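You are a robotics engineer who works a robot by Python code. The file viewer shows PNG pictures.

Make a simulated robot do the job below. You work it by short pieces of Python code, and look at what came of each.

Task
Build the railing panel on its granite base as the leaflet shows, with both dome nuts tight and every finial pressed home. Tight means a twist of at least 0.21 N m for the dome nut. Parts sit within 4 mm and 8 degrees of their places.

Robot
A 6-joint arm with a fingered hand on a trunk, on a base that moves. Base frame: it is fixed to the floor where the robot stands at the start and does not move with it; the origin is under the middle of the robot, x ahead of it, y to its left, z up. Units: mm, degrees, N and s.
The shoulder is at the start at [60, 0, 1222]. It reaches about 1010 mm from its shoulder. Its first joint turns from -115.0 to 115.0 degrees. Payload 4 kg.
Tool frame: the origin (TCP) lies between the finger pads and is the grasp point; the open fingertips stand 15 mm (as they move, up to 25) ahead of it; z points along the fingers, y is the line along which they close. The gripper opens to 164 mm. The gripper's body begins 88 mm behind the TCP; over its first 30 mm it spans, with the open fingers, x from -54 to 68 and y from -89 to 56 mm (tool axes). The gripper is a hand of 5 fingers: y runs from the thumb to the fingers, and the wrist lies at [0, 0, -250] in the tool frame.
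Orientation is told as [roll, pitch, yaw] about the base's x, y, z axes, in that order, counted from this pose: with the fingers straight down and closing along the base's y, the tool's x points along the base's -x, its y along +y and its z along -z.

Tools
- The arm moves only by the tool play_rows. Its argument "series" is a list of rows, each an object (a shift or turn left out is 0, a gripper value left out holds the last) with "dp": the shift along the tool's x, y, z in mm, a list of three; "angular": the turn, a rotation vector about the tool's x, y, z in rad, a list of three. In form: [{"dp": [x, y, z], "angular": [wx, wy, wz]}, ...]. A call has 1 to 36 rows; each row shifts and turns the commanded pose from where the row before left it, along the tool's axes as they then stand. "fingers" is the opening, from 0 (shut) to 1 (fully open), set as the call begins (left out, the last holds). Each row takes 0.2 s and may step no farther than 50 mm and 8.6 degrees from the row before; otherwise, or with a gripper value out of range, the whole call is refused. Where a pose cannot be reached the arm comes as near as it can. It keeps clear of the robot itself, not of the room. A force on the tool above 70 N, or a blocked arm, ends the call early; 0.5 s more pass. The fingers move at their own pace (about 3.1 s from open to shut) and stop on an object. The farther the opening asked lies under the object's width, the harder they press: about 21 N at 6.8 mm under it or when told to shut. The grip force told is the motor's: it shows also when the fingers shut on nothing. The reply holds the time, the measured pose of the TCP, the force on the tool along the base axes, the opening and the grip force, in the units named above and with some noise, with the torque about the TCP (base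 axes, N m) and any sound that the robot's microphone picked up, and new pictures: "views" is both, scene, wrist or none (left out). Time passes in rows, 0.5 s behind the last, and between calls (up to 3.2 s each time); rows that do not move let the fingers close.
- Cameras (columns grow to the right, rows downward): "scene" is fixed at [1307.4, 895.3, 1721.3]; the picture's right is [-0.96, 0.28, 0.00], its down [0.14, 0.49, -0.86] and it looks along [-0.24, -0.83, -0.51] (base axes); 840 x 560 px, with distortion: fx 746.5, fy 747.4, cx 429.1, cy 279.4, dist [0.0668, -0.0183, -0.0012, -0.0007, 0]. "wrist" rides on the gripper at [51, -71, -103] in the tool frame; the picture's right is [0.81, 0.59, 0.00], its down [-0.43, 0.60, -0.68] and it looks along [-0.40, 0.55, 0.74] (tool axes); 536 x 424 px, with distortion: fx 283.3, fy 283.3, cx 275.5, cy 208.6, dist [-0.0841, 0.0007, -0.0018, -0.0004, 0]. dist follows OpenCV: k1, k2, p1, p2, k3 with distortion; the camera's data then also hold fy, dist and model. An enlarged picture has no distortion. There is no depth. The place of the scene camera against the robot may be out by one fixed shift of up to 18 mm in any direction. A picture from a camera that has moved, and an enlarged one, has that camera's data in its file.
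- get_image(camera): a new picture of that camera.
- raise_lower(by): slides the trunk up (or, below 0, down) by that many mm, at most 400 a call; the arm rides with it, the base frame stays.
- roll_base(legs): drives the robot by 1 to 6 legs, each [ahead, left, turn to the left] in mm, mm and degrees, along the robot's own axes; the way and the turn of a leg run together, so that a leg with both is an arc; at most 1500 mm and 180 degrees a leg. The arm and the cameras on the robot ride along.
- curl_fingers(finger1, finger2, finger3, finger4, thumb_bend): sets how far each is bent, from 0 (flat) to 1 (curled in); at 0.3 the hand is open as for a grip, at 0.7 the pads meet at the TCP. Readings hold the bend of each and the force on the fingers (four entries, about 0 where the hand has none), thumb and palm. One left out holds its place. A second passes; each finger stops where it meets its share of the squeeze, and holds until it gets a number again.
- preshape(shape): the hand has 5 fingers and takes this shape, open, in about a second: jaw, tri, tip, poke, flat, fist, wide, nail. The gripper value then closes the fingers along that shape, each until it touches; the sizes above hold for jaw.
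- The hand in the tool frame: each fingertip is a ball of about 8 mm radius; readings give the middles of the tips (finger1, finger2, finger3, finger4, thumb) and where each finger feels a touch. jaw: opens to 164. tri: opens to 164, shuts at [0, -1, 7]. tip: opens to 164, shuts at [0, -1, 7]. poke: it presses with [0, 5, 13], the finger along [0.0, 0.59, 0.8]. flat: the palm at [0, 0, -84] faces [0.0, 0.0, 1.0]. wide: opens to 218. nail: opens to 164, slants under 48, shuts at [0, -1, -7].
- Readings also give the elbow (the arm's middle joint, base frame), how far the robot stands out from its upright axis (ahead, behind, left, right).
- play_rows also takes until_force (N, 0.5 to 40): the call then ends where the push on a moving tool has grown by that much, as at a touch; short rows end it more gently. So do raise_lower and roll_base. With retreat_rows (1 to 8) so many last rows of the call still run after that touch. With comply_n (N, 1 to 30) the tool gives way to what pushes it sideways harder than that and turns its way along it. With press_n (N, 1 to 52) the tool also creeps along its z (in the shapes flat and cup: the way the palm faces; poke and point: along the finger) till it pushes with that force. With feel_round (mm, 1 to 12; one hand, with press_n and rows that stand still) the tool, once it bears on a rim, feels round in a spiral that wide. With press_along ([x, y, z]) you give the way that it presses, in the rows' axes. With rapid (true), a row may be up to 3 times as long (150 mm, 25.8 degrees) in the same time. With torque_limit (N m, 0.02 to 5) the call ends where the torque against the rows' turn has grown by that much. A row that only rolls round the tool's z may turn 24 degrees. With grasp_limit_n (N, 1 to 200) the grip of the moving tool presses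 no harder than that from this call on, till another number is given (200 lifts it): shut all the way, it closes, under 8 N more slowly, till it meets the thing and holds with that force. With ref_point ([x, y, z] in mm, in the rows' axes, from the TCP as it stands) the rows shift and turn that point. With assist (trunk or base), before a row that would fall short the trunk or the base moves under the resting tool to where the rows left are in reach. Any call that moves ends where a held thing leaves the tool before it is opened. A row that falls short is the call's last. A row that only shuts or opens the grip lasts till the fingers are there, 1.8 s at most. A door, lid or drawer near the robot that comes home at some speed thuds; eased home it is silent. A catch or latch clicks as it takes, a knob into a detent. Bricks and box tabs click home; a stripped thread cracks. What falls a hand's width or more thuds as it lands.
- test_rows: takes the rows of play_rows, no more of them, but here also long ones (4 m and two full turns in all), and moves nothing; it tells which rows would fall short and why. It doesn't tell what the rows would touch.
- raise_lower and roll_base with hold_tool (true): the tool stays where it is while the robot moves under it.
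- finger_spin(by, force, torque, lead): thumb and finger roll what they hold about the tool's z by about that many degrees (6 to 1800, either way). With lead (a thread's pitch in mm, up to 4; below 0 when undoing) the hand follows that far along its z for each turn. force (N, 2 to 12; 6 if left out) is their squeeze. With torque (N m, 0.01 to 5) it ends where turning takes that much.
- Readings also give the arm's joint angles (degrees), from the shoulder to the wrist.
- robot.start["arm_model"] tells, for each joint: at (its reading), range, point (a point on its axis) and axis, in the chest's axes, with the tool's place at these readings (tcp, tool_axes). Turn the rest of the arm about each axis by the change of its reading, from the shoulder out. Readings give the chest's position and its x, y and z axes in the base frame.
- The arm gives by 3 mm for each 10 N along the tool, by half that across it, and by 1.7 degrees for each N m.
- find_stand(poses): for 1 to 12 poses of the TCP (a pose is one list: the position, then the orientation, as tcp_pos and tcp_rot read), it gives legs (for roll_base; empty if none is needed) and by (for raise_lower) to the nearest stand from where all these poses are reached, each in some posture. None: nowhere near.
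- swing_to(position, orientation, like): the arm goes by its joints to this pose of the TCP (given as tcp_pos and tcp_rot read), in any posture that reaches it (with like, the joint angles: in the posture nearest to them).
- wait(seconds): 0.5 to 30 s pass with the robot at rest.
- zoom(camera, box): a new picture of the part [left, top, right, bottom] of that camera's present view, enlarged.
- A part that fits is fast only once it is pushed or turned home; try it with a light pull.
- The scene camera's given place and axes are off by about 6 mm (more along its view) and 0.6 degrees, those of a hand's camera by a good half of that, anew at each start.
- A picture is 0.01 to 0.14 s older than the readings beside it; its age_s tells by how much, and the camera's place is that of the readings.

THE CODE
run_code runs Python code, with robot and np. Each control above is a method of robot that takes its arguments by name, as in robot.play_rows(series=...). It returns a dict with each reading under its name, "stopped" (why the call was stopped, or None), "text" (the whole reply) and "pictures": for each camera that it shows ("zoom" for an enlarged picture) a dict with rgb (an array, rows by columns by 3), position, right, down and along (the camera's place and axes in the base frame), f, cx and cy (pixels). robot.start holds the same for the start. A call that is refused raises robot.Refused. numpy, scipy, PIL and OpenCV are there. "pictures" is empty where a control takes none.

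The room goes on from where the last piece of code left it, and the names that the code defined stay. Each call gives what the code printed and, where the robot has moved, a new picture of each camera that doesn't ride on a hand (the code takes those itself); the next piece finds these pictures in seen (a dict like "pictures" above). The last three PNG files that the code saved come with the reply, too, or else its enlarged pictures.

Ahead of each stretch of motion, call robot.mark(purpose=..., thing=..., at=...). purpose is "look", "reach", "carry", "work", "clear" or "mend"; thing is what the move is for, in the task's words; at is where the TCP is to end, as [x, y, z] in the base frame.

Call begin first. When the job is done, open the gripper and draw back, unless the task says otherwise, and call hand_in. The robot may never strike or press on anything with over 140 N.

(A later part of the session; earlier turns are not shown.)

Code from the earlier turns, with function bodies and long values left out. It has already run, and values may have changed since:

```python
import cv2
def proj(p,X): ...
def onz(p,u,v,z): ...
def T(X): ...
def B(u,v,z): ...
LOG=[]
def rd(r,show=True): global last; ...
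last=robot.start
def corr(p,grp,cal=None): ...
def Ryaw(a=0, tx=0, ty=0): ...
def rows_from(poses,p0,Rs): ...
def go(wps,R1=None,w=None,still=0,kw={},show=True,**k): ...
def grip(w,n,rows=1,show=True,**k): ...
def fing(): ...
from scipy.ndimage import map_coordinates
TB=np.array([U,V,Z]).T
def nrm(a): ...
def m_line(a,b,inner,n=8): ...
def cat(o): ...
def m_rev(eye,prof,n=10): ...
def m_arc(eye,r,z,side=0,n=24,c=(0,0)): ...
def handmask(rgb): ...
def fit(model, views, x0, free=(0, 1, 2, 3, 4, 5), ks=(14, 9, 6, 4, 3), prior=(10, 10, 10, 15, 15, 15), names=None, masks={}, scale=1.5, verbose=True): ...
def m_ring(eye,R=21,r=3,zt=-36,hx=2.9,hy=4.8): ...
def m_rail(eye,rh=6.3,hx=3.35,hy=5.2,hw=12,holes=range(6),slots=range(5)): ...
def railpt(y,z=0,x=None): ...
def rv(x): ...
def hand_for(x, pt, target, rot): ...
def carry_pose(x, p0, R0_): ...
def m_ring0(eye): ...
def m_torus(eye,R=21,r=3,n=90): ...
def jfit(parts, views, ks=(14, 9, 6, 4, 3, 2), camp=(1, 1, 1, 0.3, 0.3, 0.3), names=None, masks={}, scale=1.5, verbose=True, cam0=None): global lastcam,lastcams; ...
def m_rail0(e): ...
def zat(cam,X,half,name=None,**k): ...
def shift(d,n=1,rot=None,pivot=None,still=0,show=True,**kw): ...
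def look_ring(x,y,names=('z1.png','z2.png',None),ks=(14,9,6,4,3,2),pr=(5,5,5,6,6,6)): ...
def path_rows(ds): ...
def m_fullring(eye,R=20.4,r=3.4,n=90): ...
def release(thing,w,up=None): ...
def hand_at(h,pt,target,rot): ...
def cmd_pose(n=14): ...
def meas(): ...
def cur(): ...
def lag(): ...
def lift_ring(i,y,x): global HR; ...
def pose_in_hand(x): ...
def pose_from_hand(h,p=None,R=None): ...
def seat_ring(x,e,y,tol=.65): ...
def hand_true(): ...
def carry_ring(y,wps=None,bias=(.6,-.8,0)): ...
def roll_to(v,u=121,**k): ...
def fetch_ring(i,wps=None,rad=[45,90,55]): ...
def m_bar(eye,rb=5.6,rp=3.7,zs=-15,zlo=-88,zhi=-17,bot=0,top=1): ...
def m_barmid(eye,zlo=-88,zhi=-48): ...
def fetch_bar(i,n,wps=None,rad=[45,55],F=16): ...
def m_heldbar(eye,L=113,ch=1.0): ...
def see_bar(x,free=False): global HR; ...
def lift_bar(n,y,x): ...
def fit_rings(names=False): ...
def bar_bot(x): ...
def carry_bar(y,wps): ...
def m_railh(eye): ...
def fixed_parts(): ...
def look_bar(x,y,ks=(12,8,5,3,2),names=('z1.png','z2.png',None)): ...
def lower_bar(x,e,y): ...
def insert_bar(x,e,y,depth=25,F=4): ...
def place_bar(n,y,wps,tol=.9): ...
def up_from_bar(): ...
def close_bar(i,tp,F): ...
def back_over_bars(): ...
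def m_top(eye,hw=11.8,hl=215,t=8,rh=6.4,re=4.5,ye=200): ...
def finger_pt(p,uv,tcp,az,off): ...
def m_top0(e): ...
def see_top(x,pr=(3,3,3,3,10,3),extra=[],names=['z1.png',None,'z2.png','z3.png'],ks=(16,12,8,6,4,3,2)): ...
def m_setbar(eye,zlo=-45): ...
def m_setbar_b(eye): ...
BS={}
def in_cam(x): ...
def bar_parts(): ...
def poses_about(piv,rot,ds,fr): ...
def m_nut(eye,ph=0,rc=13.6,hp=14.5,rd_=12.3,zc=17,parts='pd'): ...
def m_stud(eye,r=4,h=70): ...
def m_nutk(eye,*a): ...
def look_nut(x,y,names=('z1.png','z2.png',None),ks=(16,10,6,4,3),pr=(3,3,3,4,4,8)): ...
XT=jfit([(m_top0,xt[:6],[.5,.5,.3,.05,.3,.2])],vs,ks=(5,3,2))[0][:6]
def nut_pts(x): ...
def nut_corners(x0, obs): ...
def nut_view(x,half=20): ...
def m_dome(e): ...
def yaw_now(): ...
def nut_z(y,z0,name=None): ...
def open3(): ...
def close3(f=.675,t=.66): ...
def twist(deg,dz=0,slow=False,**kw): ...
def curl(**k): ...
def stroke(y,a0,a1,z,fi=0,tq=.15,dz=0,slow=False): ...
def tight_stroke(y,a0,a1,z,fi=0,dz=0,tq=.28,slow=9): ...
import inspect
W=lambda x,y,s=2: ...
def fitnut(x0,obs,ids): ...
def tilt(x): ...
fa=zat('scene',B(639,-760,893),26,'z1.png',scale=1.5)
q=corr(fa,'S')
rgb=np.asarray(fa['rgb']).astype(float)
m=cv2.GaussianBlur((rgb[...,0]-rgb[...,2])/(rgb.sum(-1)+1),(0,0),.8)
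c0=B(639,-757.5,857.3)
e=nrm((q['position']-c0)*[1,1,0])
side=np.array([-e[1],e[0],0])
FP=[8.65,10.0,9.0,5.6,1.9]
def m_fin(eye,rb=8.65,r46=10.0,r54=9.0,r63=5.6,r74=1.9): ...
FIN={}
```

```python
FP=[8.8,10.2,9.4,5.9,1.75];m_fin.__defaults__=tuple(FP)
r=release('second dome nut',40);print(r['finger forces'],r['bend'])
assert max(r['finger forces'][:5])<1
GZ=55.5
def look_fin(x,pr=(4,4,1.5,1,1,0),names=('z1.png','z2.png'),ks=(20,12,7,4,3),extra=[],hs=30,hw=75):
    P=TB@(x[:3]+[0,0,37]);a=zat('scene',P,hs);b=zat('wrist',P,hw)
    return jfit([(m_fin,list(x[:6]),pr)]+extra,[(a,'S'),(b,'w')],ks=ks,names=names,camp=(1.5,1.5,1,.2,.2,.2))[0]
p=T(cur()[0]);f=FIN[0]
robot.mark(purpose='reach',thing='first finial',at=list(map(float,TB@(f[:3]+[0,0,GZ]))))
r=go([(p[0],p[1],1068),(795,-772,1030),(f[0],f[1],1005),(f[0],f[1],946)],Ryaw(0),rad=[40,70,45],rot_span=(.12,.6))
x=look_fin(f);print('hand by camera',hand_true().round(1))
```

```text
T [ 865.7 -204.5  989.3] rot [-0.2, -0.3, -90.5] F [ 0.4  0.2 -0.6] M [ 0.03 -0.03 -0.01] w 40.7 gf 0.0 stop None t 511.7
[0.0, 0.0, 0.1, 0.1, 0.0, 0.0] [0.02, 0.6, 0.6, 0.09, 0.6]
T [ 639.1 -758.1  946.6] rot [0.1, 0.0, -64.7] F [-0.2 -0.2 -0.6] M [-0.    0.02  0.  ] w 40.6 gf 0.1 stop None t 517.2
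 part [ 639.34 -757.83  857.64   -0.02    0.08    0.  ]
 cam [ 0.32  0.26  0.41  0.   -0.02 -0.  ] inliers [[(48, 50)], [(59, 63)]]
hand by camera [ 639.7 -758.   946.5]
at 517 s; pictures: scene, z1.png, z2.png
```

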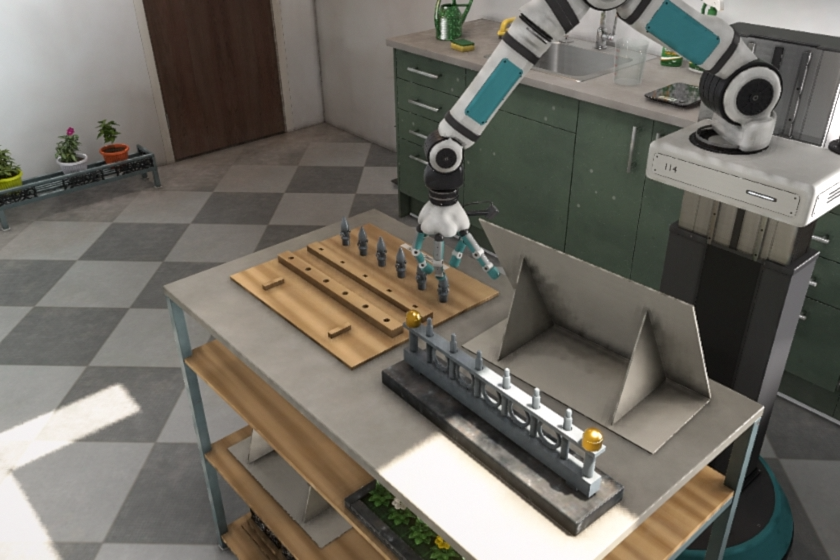

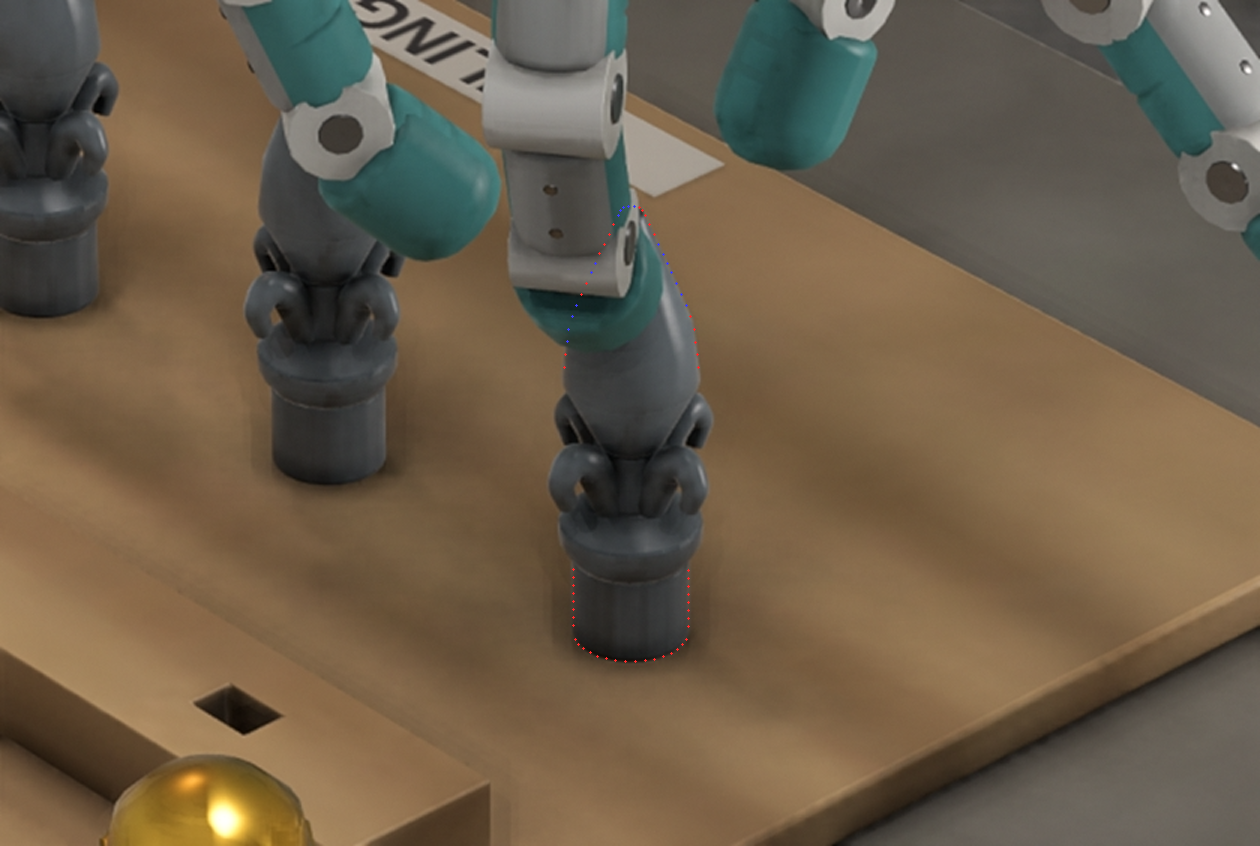

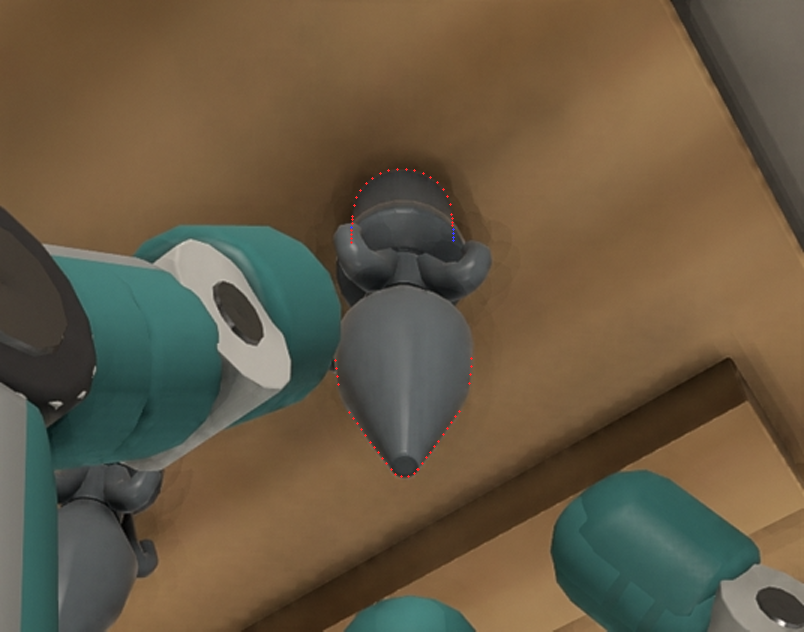

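```python
p=T(cur()[0])
r=go([(p[0],p[1],857.4+GZ)],w=29)
r=grip(0,12);print(r['bend'],r['finger forces'],r['fingertips'],r['touch'])
x=look_fin(x,pr=(3,3,2,4,4,0));hF=pose_in_hand(x);print(hF[0].round(1),hF[1][:,2].round(3))
```

```text
T [ 641.  -758.4  912.3] rot [0.1, 0.0, -64.7] F [-0.3 -0.1 -0.3] M [0.02 0.01 0.01] w 30.3 gf 0.1 stop None t 518.3
T [ 639.4 -759.3  913.1] rot [0.1, 0.0, -64.7] F [-0.2  0.9  1. ] M [ 0.   -0.02 -0.02] w 16.5 gf 10.5 stop None t 519.6
[0.1, 0.67, 0.66, 0.1, 0.65] [0.0, 5.3, 5.3, 0.1, 8.0, 0.0] [[107.2, -35.2, -5.1], [9.3, 11.8, 7.0], [-8.7, 11.7, 6.5], [-107.1, -35.3, -5.7], [-0.3, -16.3, 5.9]] [None, [4.6, 8.0, 6.9], [-4.8, 8.3, 6.3], None, [-0.6, -11.3, 7.4]]
 part [ 639.03 -757.76  857.81    0.91   -0.77    0.  ]
 cam [0.19 0.14 0.57 0.04 0.06 0.06] inliers [[(42, 51)], [(57, 62)]]
[ 1.5 -0.5 55.3] [-0.02 -0.01 -1.  ]
at 520 s; pictures: scene, z1.png, z2.png
```

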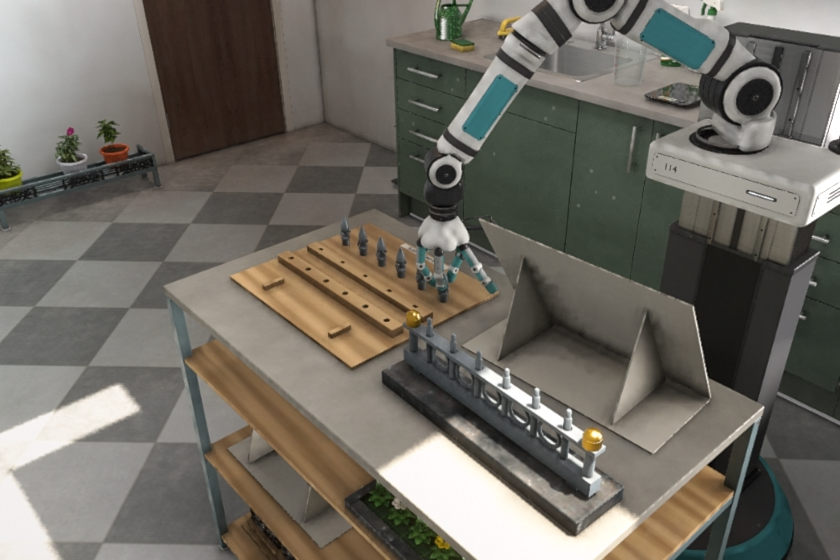

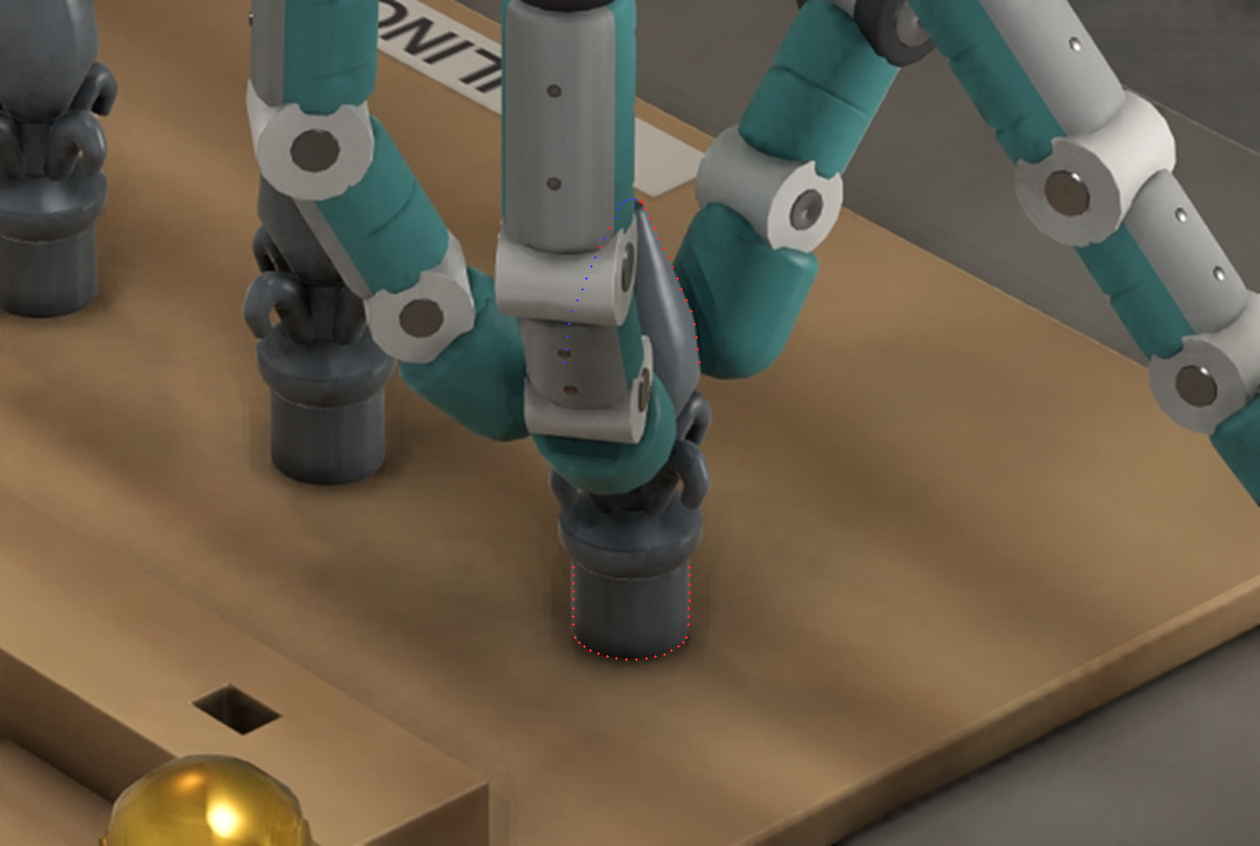

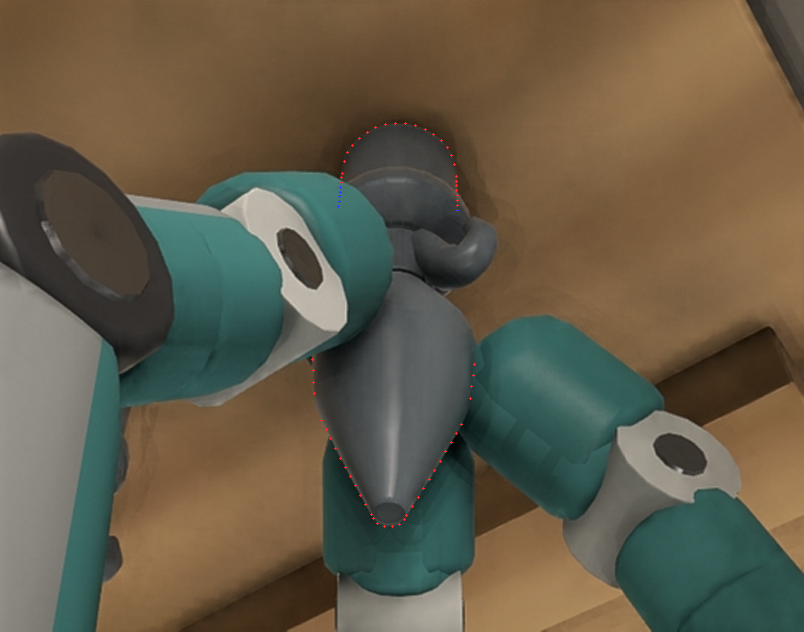

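```python
PIN=lambda j: BS[j][:3]+rv(BS[j][3:6])@np.array([0,0,90.4])
def look_set(x,j,pr=(4,4,2,5,5,0),names=('z1.png','z2.png',None),ks=(20,12,7,4,3),extra=[]):
    P=TB@(x[:3]+[0,0,22]);a=zat('scene',P,42);b=zat('wrist',P,75);c=zat('wrist',TB@PIN(j),150)
    o=jfit([(m_fin,list(x[:6]),pr),(m_setbar_b,BS[j][:6],[0,0,0,.3,.3]),(m_top0,XT,[])]+extra,[(a,'S'),(b,'w'),(c,'w')],ks=ks,names=names,camp=(1.5,1.5,1,.2,.2,.2),verbose=False)
    pin=o[1][:3]+rv(o[1][3:6])@np.array([0,0,90.4]);e=o[0][:3]-pin
    print('foot - pin top',e.round(2),'tilt',tilt(o[0]),'cam',lastcam.round(1),'pin',pin.round(1));return o[0],e
j=5;pin=PIN(j);print(pin)
robot.mark(purpose='carry',thing='first finial',at=list(map(float,TB@(pin+[0,0,42]))))
RF=Ryaw(-1.7);pT=pin+[0,0,10]-T(RF@hF[0])
p=T(cur()[0])
r=go([(p[0],p[1],1000),(805,-768,1085),(pT[0],pT[1],1092),tuple(pT)],RF,rad=[45,70,20],acc=10)
print(r['bend'],r['finger forces'],r['fingertips'])
x,e=look_set(pose_from_hand(hF),j)
```

```text
[ 863.36 -249.84 1004.59]
T [ 862.9 -250.7 1069.8] rot [0.1, 0.0, -66.5] F [-0.2 -0.6 -0.8] M [ 0.01 -0.02  0.02] w 18.1 gf 12.2 stop None t 525.1
[0.2, 0.67, 0.66, 0.17, 0.65] [0.0, 6.6, 6.7, 0.0, 9.2, 0.1] [[95.2, -30.8, 2.8], [9.2, 11.7, 6.5], [-9.3, 12.6, 6.8], [-98.7, -31.5, 1.2], [-0.8, -15.4, 5.6]]
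foot - pin top [-1.26 -1.13 10.02] tilt [-0.4  0.2] cam [ 1.6  0.9  0.4 -0.1 -0.2 -0.2] pin [ 863.5 -249.7 1004.6]
at 525 s; pictures: scene, z1.png, z2.png
```

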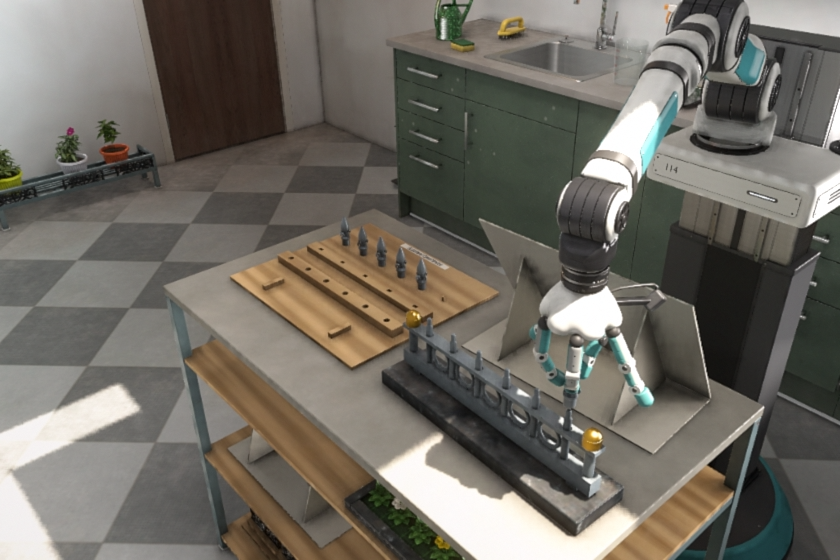

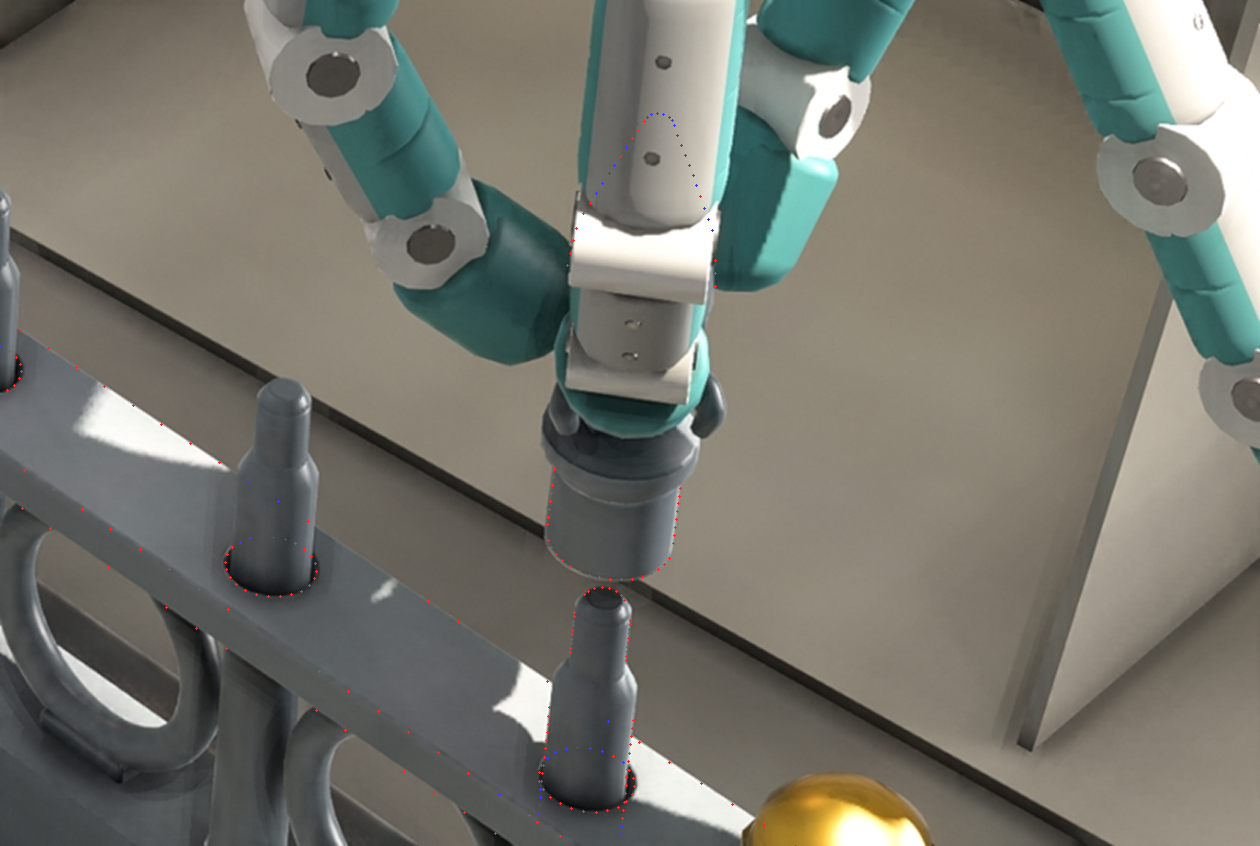

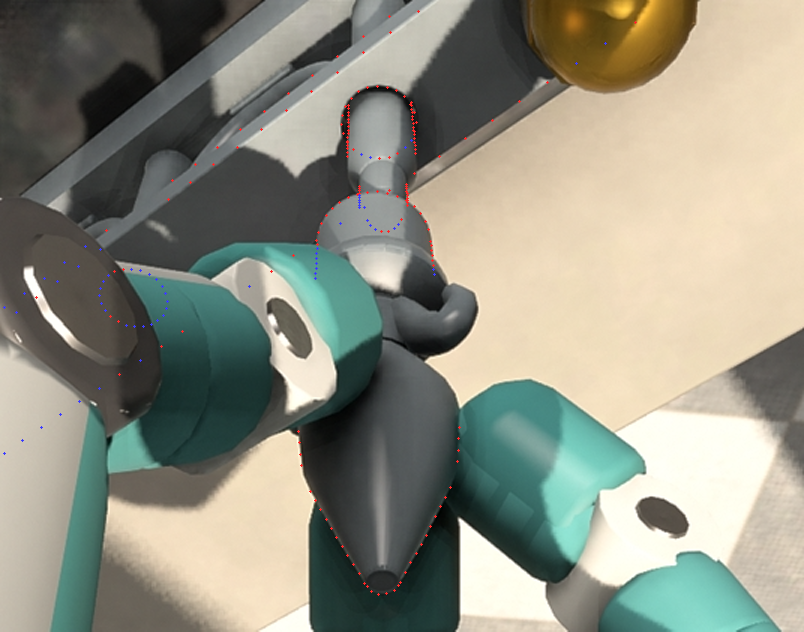

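```python
def lower(dxy,dzs,**kw):
    p,R=cur();poses=[(p+TB@np.array([dxy[0],dxy[1],-d],float),R) for d in dzs]
    r=rd(robot.play_rows(series=rows_from(poses,p,R),**kw));fing();return r
hF=pose_in_hand(x);z0=last['tcp_pos'][2]
r=lower(-.9*e[:2],[4,8,12,16,20,24,28],until_force=5)
print('went down',z0-r['tcp_pos'][2])
x,e=look_set(pose_from_hand(hF),j);print(pose_in_hand(x)[0].round(1),hF[0].round(1))
```

```text
T [ 864.1 -249.3 1048.8] rot [0.1, 0.0, -66.5] F [ 0.4  0.4 -0.6] M [-0.   -0.05  0.02] w 18.2 gf 11.5 stop stopped in row 7: the force on the tool changed by as much as was asked; the commanded pose now lies on the row's line, as far along as the tool got t 527.2
  tips [[9.2, 11.7, 6.5], [-9.3, 12.6, 6.8], [-0.8, -15.4, 5.6]] ff [0.0, 7.2, 7.2, 0.0, 10.4, 0.0] ['touch: [-, [5.0, 7.9, 7.9], [-5.9, 9.1, 6.7], -, [-1.3, -10.2, 6.7]]', 'heard: snap', "stopped in row 7: the force on the tool changed by as much as was asked; the commanded pose now lies on the row's line, as far along as the tool got"]
went down 21.0
foot - pin top [ -0.43   0.18 -11.49] tilt [0.3 0.7] cam [ 0.6  1.1  0.5  0.1 -0.1  0. ] pin [ 863.9 -249.9 1004.6]
[-0.4 -0.7 55.7] [-0.1 -0.8 55.2]
at 527 s; pictures: scene, z1.png, z2.png
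```

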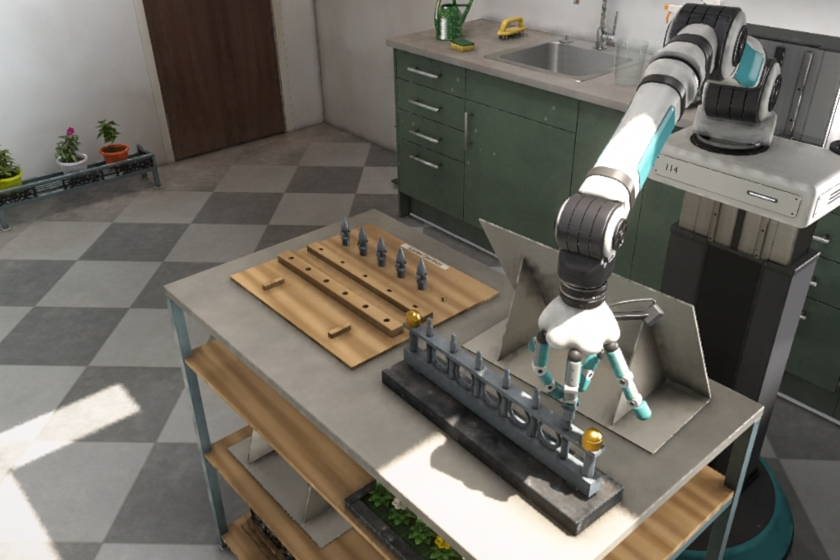

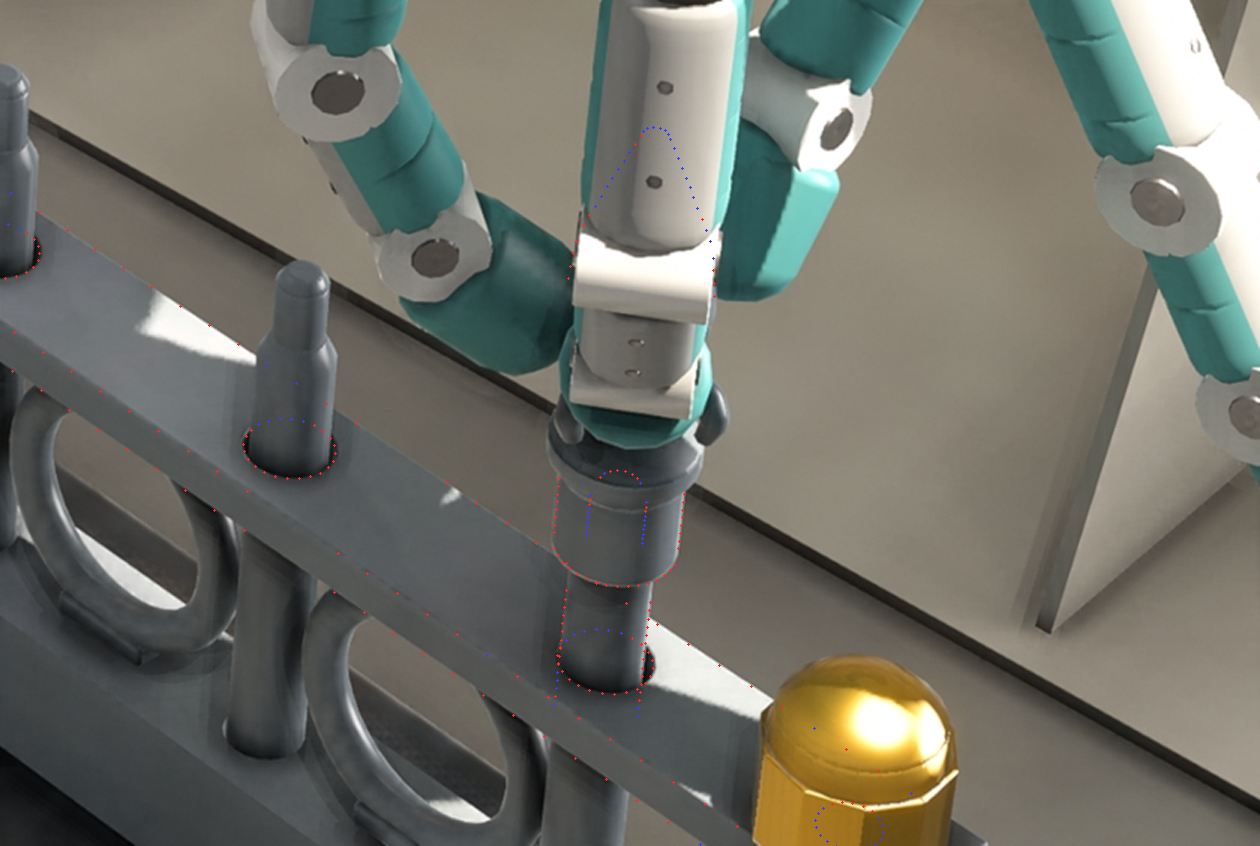

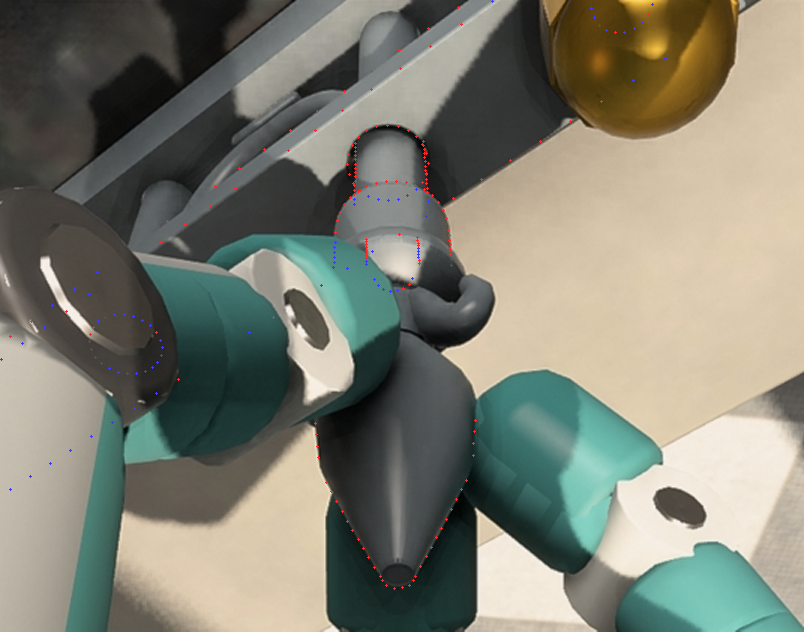

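```python
robot.mark(purpose='work',thing='first finial',at=last['tcp_pos'])
z0=last['tcp_pos'][2];print(T(cur()[0]))
r=lower([0,0],[1.5,3,4.5,6,7.5,9],until_force=13,grasp_limit_n=18)
print('went down',z0-r['tcp_pos'][2],T(cur()[0]))
x,e=look_set(x,j);print(pose_in_hand(x)[0].round(1),hF[0].round(1))
```

```text
[ 864.13 -250.04 1048.52]
T [ 864.1 -249.  1048.4] rot [0.3, 0.0, -66.2] F [-1.9  0.5  3.7] M [-0.01  0.02 -0.01] w 17.7 gf 17.5 stop stopped in row 6: the force on the tool changed by as much as was asked; the commanded pose now lies on the row's line, as far along as the tool got t 529.1
  tips [[8.1, 12.0, 5.9], [-9.6, 12.8, 6.4], [-0.8, -15.4, 5.6]] ff [0.1, 9.8, 10.5, 0.0, 16.3, 0.0] ['touch: [-, [3.7, 8.1, 7.1], [-6.3, 8.6, 6.8], -, [-1.2, -10.1, 5.2]]', "stopped in row 6: the force on the tool changed by as much as was asked; the commanded pose now lies on the row's line, as far along as the tool got"]
went down 0.3999999999998636 [ 864.11 -250.08 1047.5 ]
foot - pin top [ -0.54  -0.08 -11.7 ] tilt [0.2 0.8] cam [ 0.3  0.4  0.1  0.  -0.2 -0.2] pin [ 864.1 -249.6 1004.6]
[-0.8 -0.8 55.5] [-0.1 -0.8 55.2]
at 529 s; pictures: scene, z1.png, z2.png
```

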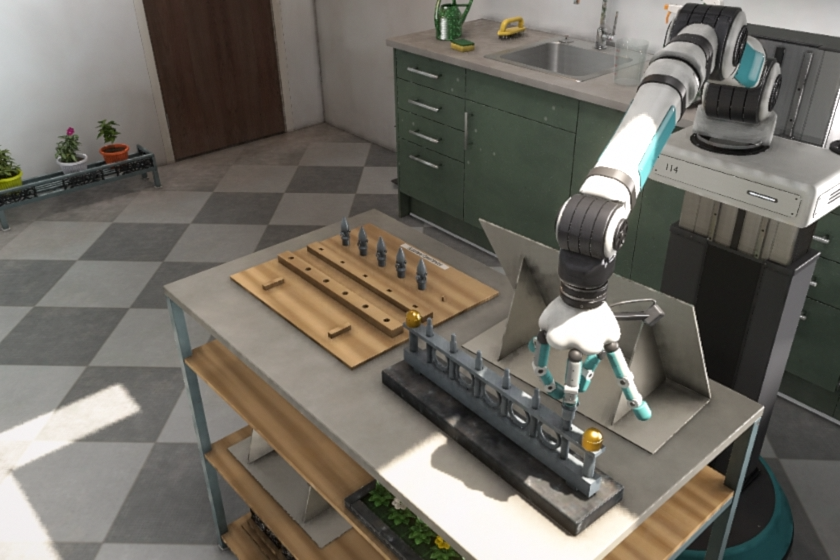

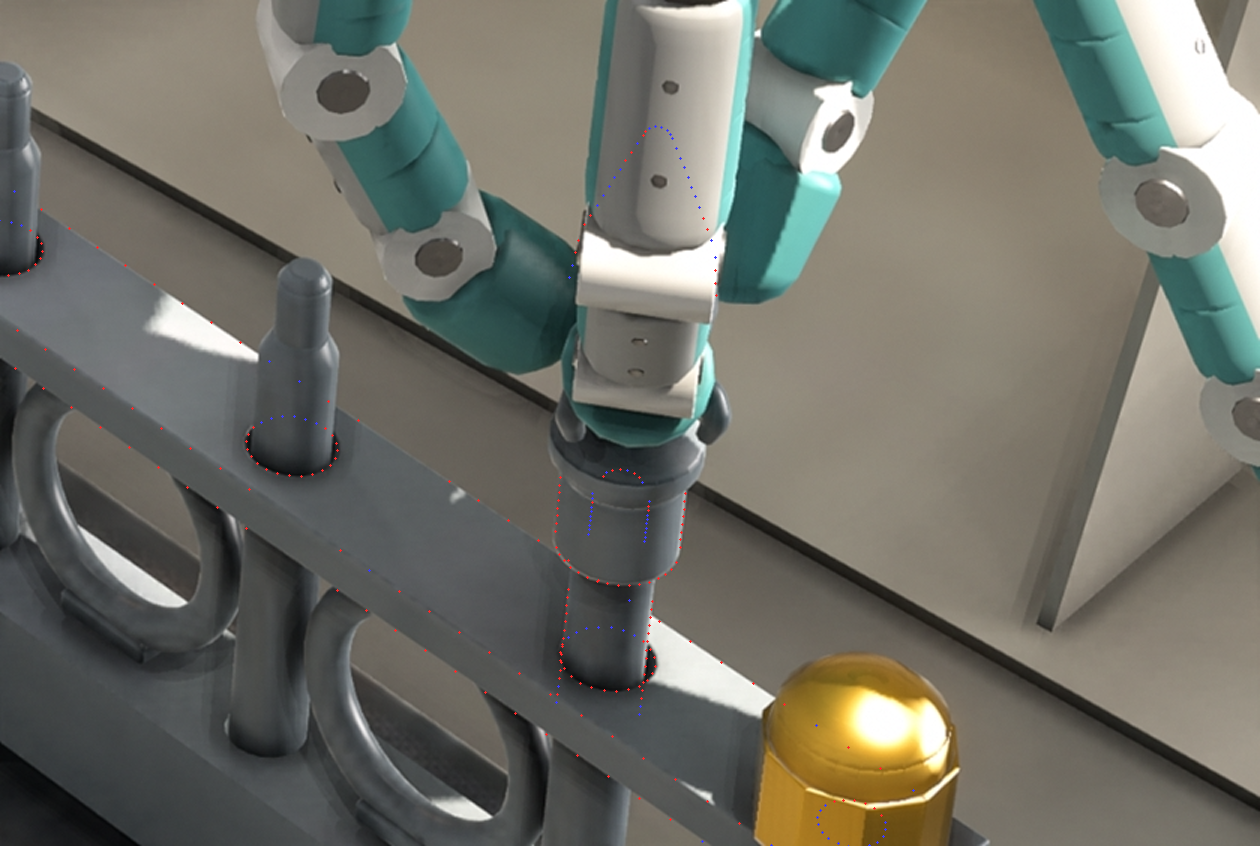

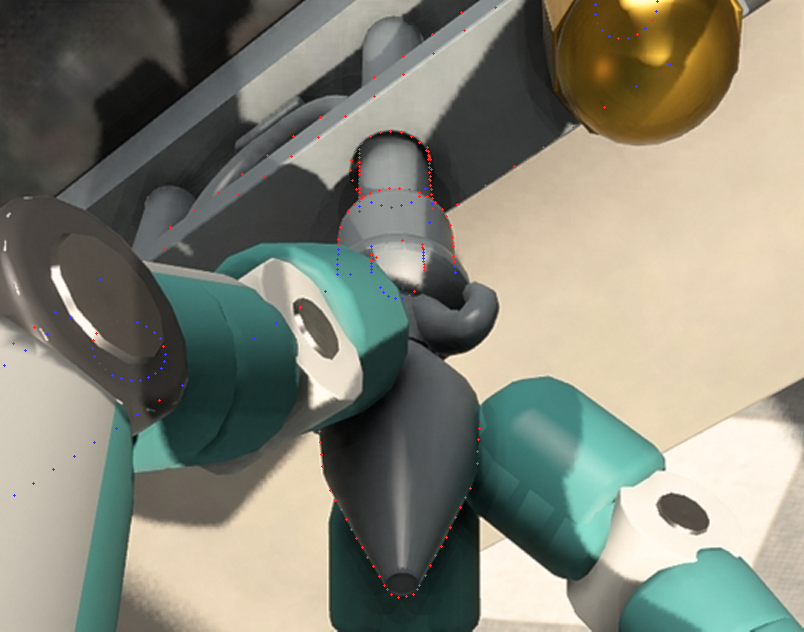

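```python
r=lower([0,0],[-1.6,-3.2,-3.2,-3.2]);print(r.get('mean force'))
x,e=look_set(x,j);print(pose_in_hand(x)[0].round(1),hF[0].round(1))
```

```text
T [ 863.9 -250.5 1049.6] rot [0.3, -0.1, -66.4] F [-0.3  0.3 -1. ] M [ 0.05 -0.02  0.  ] w 17.8 gf 18.1 stop None t 530.0
  tips [[8.1, 12.0, 5.9], [-9.6, 12.8, 6.4], [-0.8, -15.4, 5.6]] ff [0.0, 9.6, 10.5, 0.1, 14.8, 0.0] ['touch: [-, [4.1, 9.0, 6.9], [-6.0, 9.6, 6.9], -, [-1.6, -10.3, 5.9]]']
[-0.21, -0.34, -1.34]
foot - pin top [ -0.4    0.18 -10.65] tilt [0.4 0.7] cam [ 0.6  1.  -0.3  0.  -0.2  0.1] pin [ 864.  -250.3 1004.6]
[ 0.5 -0.6 55.7] [-0.1 -0.8 55.2]
at 530 s; pictures: scene, z1.png, z2.png
```

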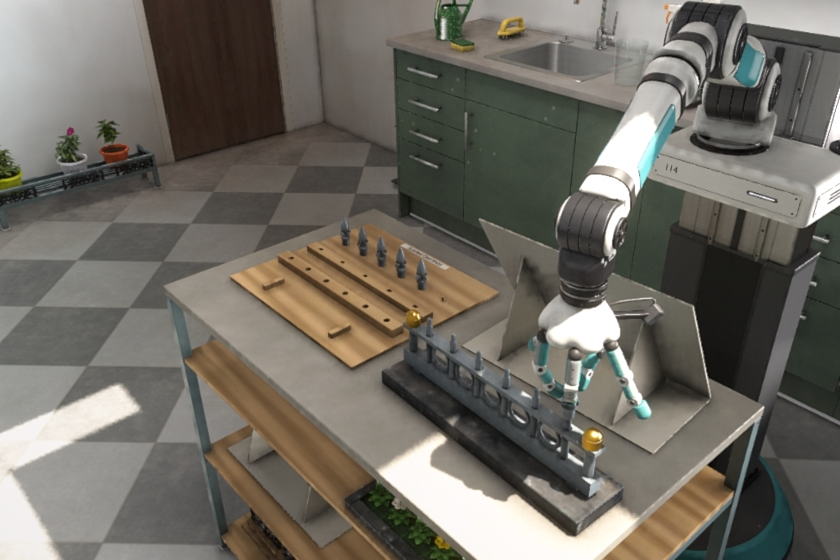

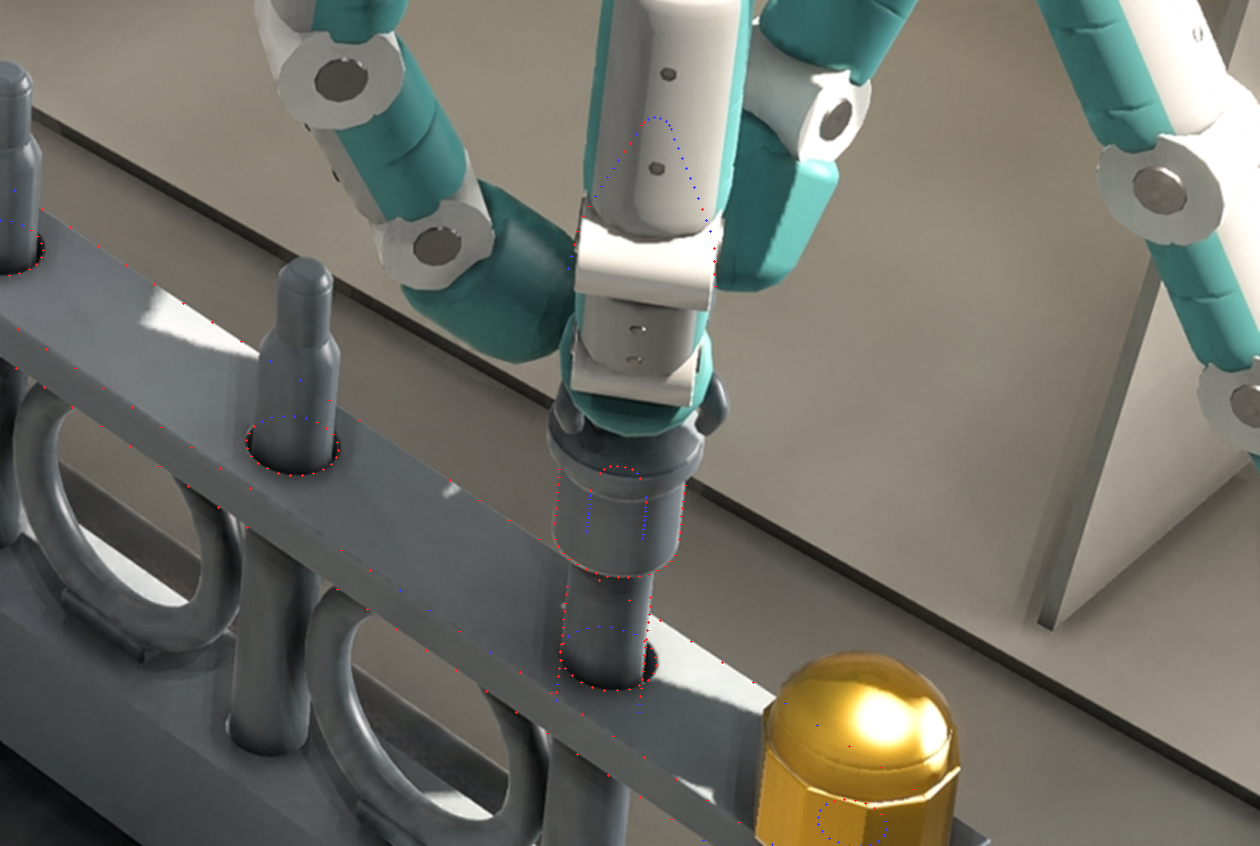

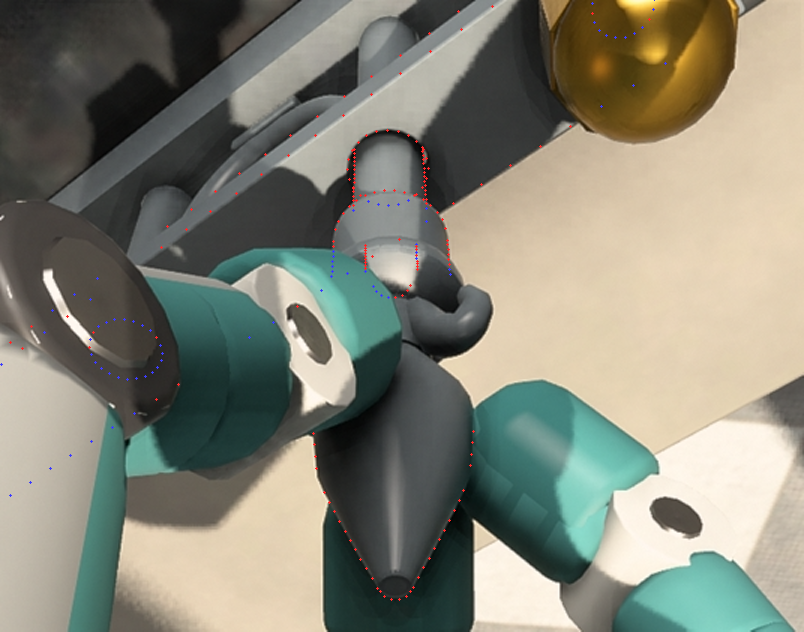

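```python
for l in LOG:
    if 'tcp_pos' in l and 68<l['time_s']<255 and l['finger_force']>4 and l['tcp_pos'][2]>1000: print(l['time_s'],T(l['tcp_pos']).round(),l['width'],l['wrist_force'][2],l.get('mean force'))
print('empty',np.mean([l['wrist_force'][2] for l in LOG if 'tcp_pos' in l and l['finger_force']<.3]),np.std([l['wrist_force'][2] for l in LOG if 'tcp_pos' in l and l['finger_force']<.3]))
a=zat('scene',TB@railpt(155,40),34,'z1.png',scale=1.5)
```

```text
76.0 [  717. -1019.  1010.] 3.4 0.0 None
94.3 [  715. -1100.  1010.] 4.1 0.9 None
110.0 [ 795. -967. 1025.] 8.6 -0.7 None
114.8 [ 859. -435. 1040.] 9.8 -0.4 None
116.1 [ 857. -435. 1005.] 9.8 -1.2 None
128.2 [  796. -1037.  1026.] 7.6 -0.9 None
132.9 [ 859. -497. 1043.] 7.6 -1.2 None
134.6 [ 856. -500. 1005.] 7.4 -0.1 None
146.7 [  795. -1107.  1025.] 6.8 -0.7 None
151.7 [ 853. -559. 1039.] 7.5 0.1 None
153.4 [ 853. -560. 1006.] 7.5 -1.1 None
164.0 [ 822. -736. 1105.] 10.2 -0.8 None
166.1 [ 828. -512. 1106.] 10.2 -1.6 None
168.8 [ 864. -251. 1039.] 10.2 -0.9 None
170.2 [ 862. -251. 1004.] 10.2 -0.4 None
182.5 [ 796. -828. 1026.] 6.4 -0.2 None
187.1 [ 860. -312. 1042.] 6.4 -1.1 None
188.8 [ 860. -312. 1006.] 6.4 -0.8 None
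189.5 [ 861. -311. 1005.] 6.4 -0.8 None
201.2 [ 794. -897. 1024.] 3.9 -0.7 None
205.8 [ 859. -374. 1041.] 3.9 -1.5 None
207.4 [ 860. -375. 1006.] 3.3 -1.0 None
208.1 [ 858. -375. 1006.] 3.5 -1.4 None
208.8 [ 860. -373. 1005.] 3.1 -1.3 None
233.7 [ 826. -890. 1034.] 23.1 -5.0 None
235.9 [ 826. -638. 1036.] 23.3 -5.6 None
239.1 [ 857. -405. 1018.] 23.1 -4.9 None
empty -0.005600000000000007 0.5927973009385249
at 530 s; pictures: z1.png
```

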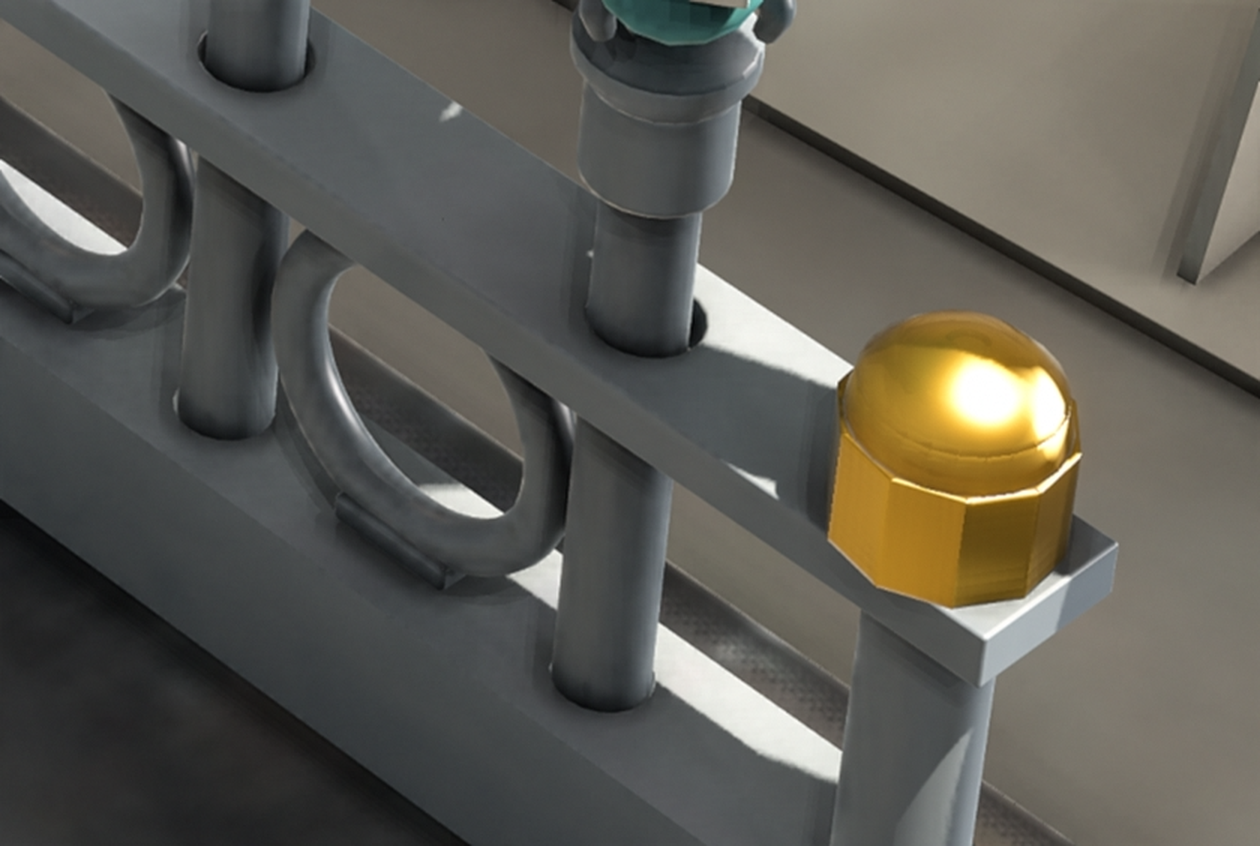

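```python
r=lower([0,0],[-2.5,-5.5,-5.5,-5.5]);print(r.get('mean force'))
a=zat('scene',TB@railpt(155,70),22,'z1.png',scale=1.5)
b=zat('wrist',TB@railpt(155,80),40,'z2.png',scale=1.8)
```

```text
T [ 863.6 -250.5 1054.1] rot [0.3, -0.1, -66.4] F [-0.2 -0.6 -2.7] M [0.   0.01 0.02] w 17.7 gf 17.7 stop None t 530.9
  tips [[8.1, 12.0, 5.9], [-9.6, 12.8, 6.4], [-0.8, -15.4, 5.6]] ff [0.0, 9.2, 10.8, 0.0, 15.0, 0.0] ['touch: [-, [3.9, 8.8, 6.7], [-6.0, 9.7, 7.0], -, [-1.2, -10.1, 5.5]]']
[0.01, -0.52, -1.71]
at 531 s; pictures: scene, z1.png, z2.png
```

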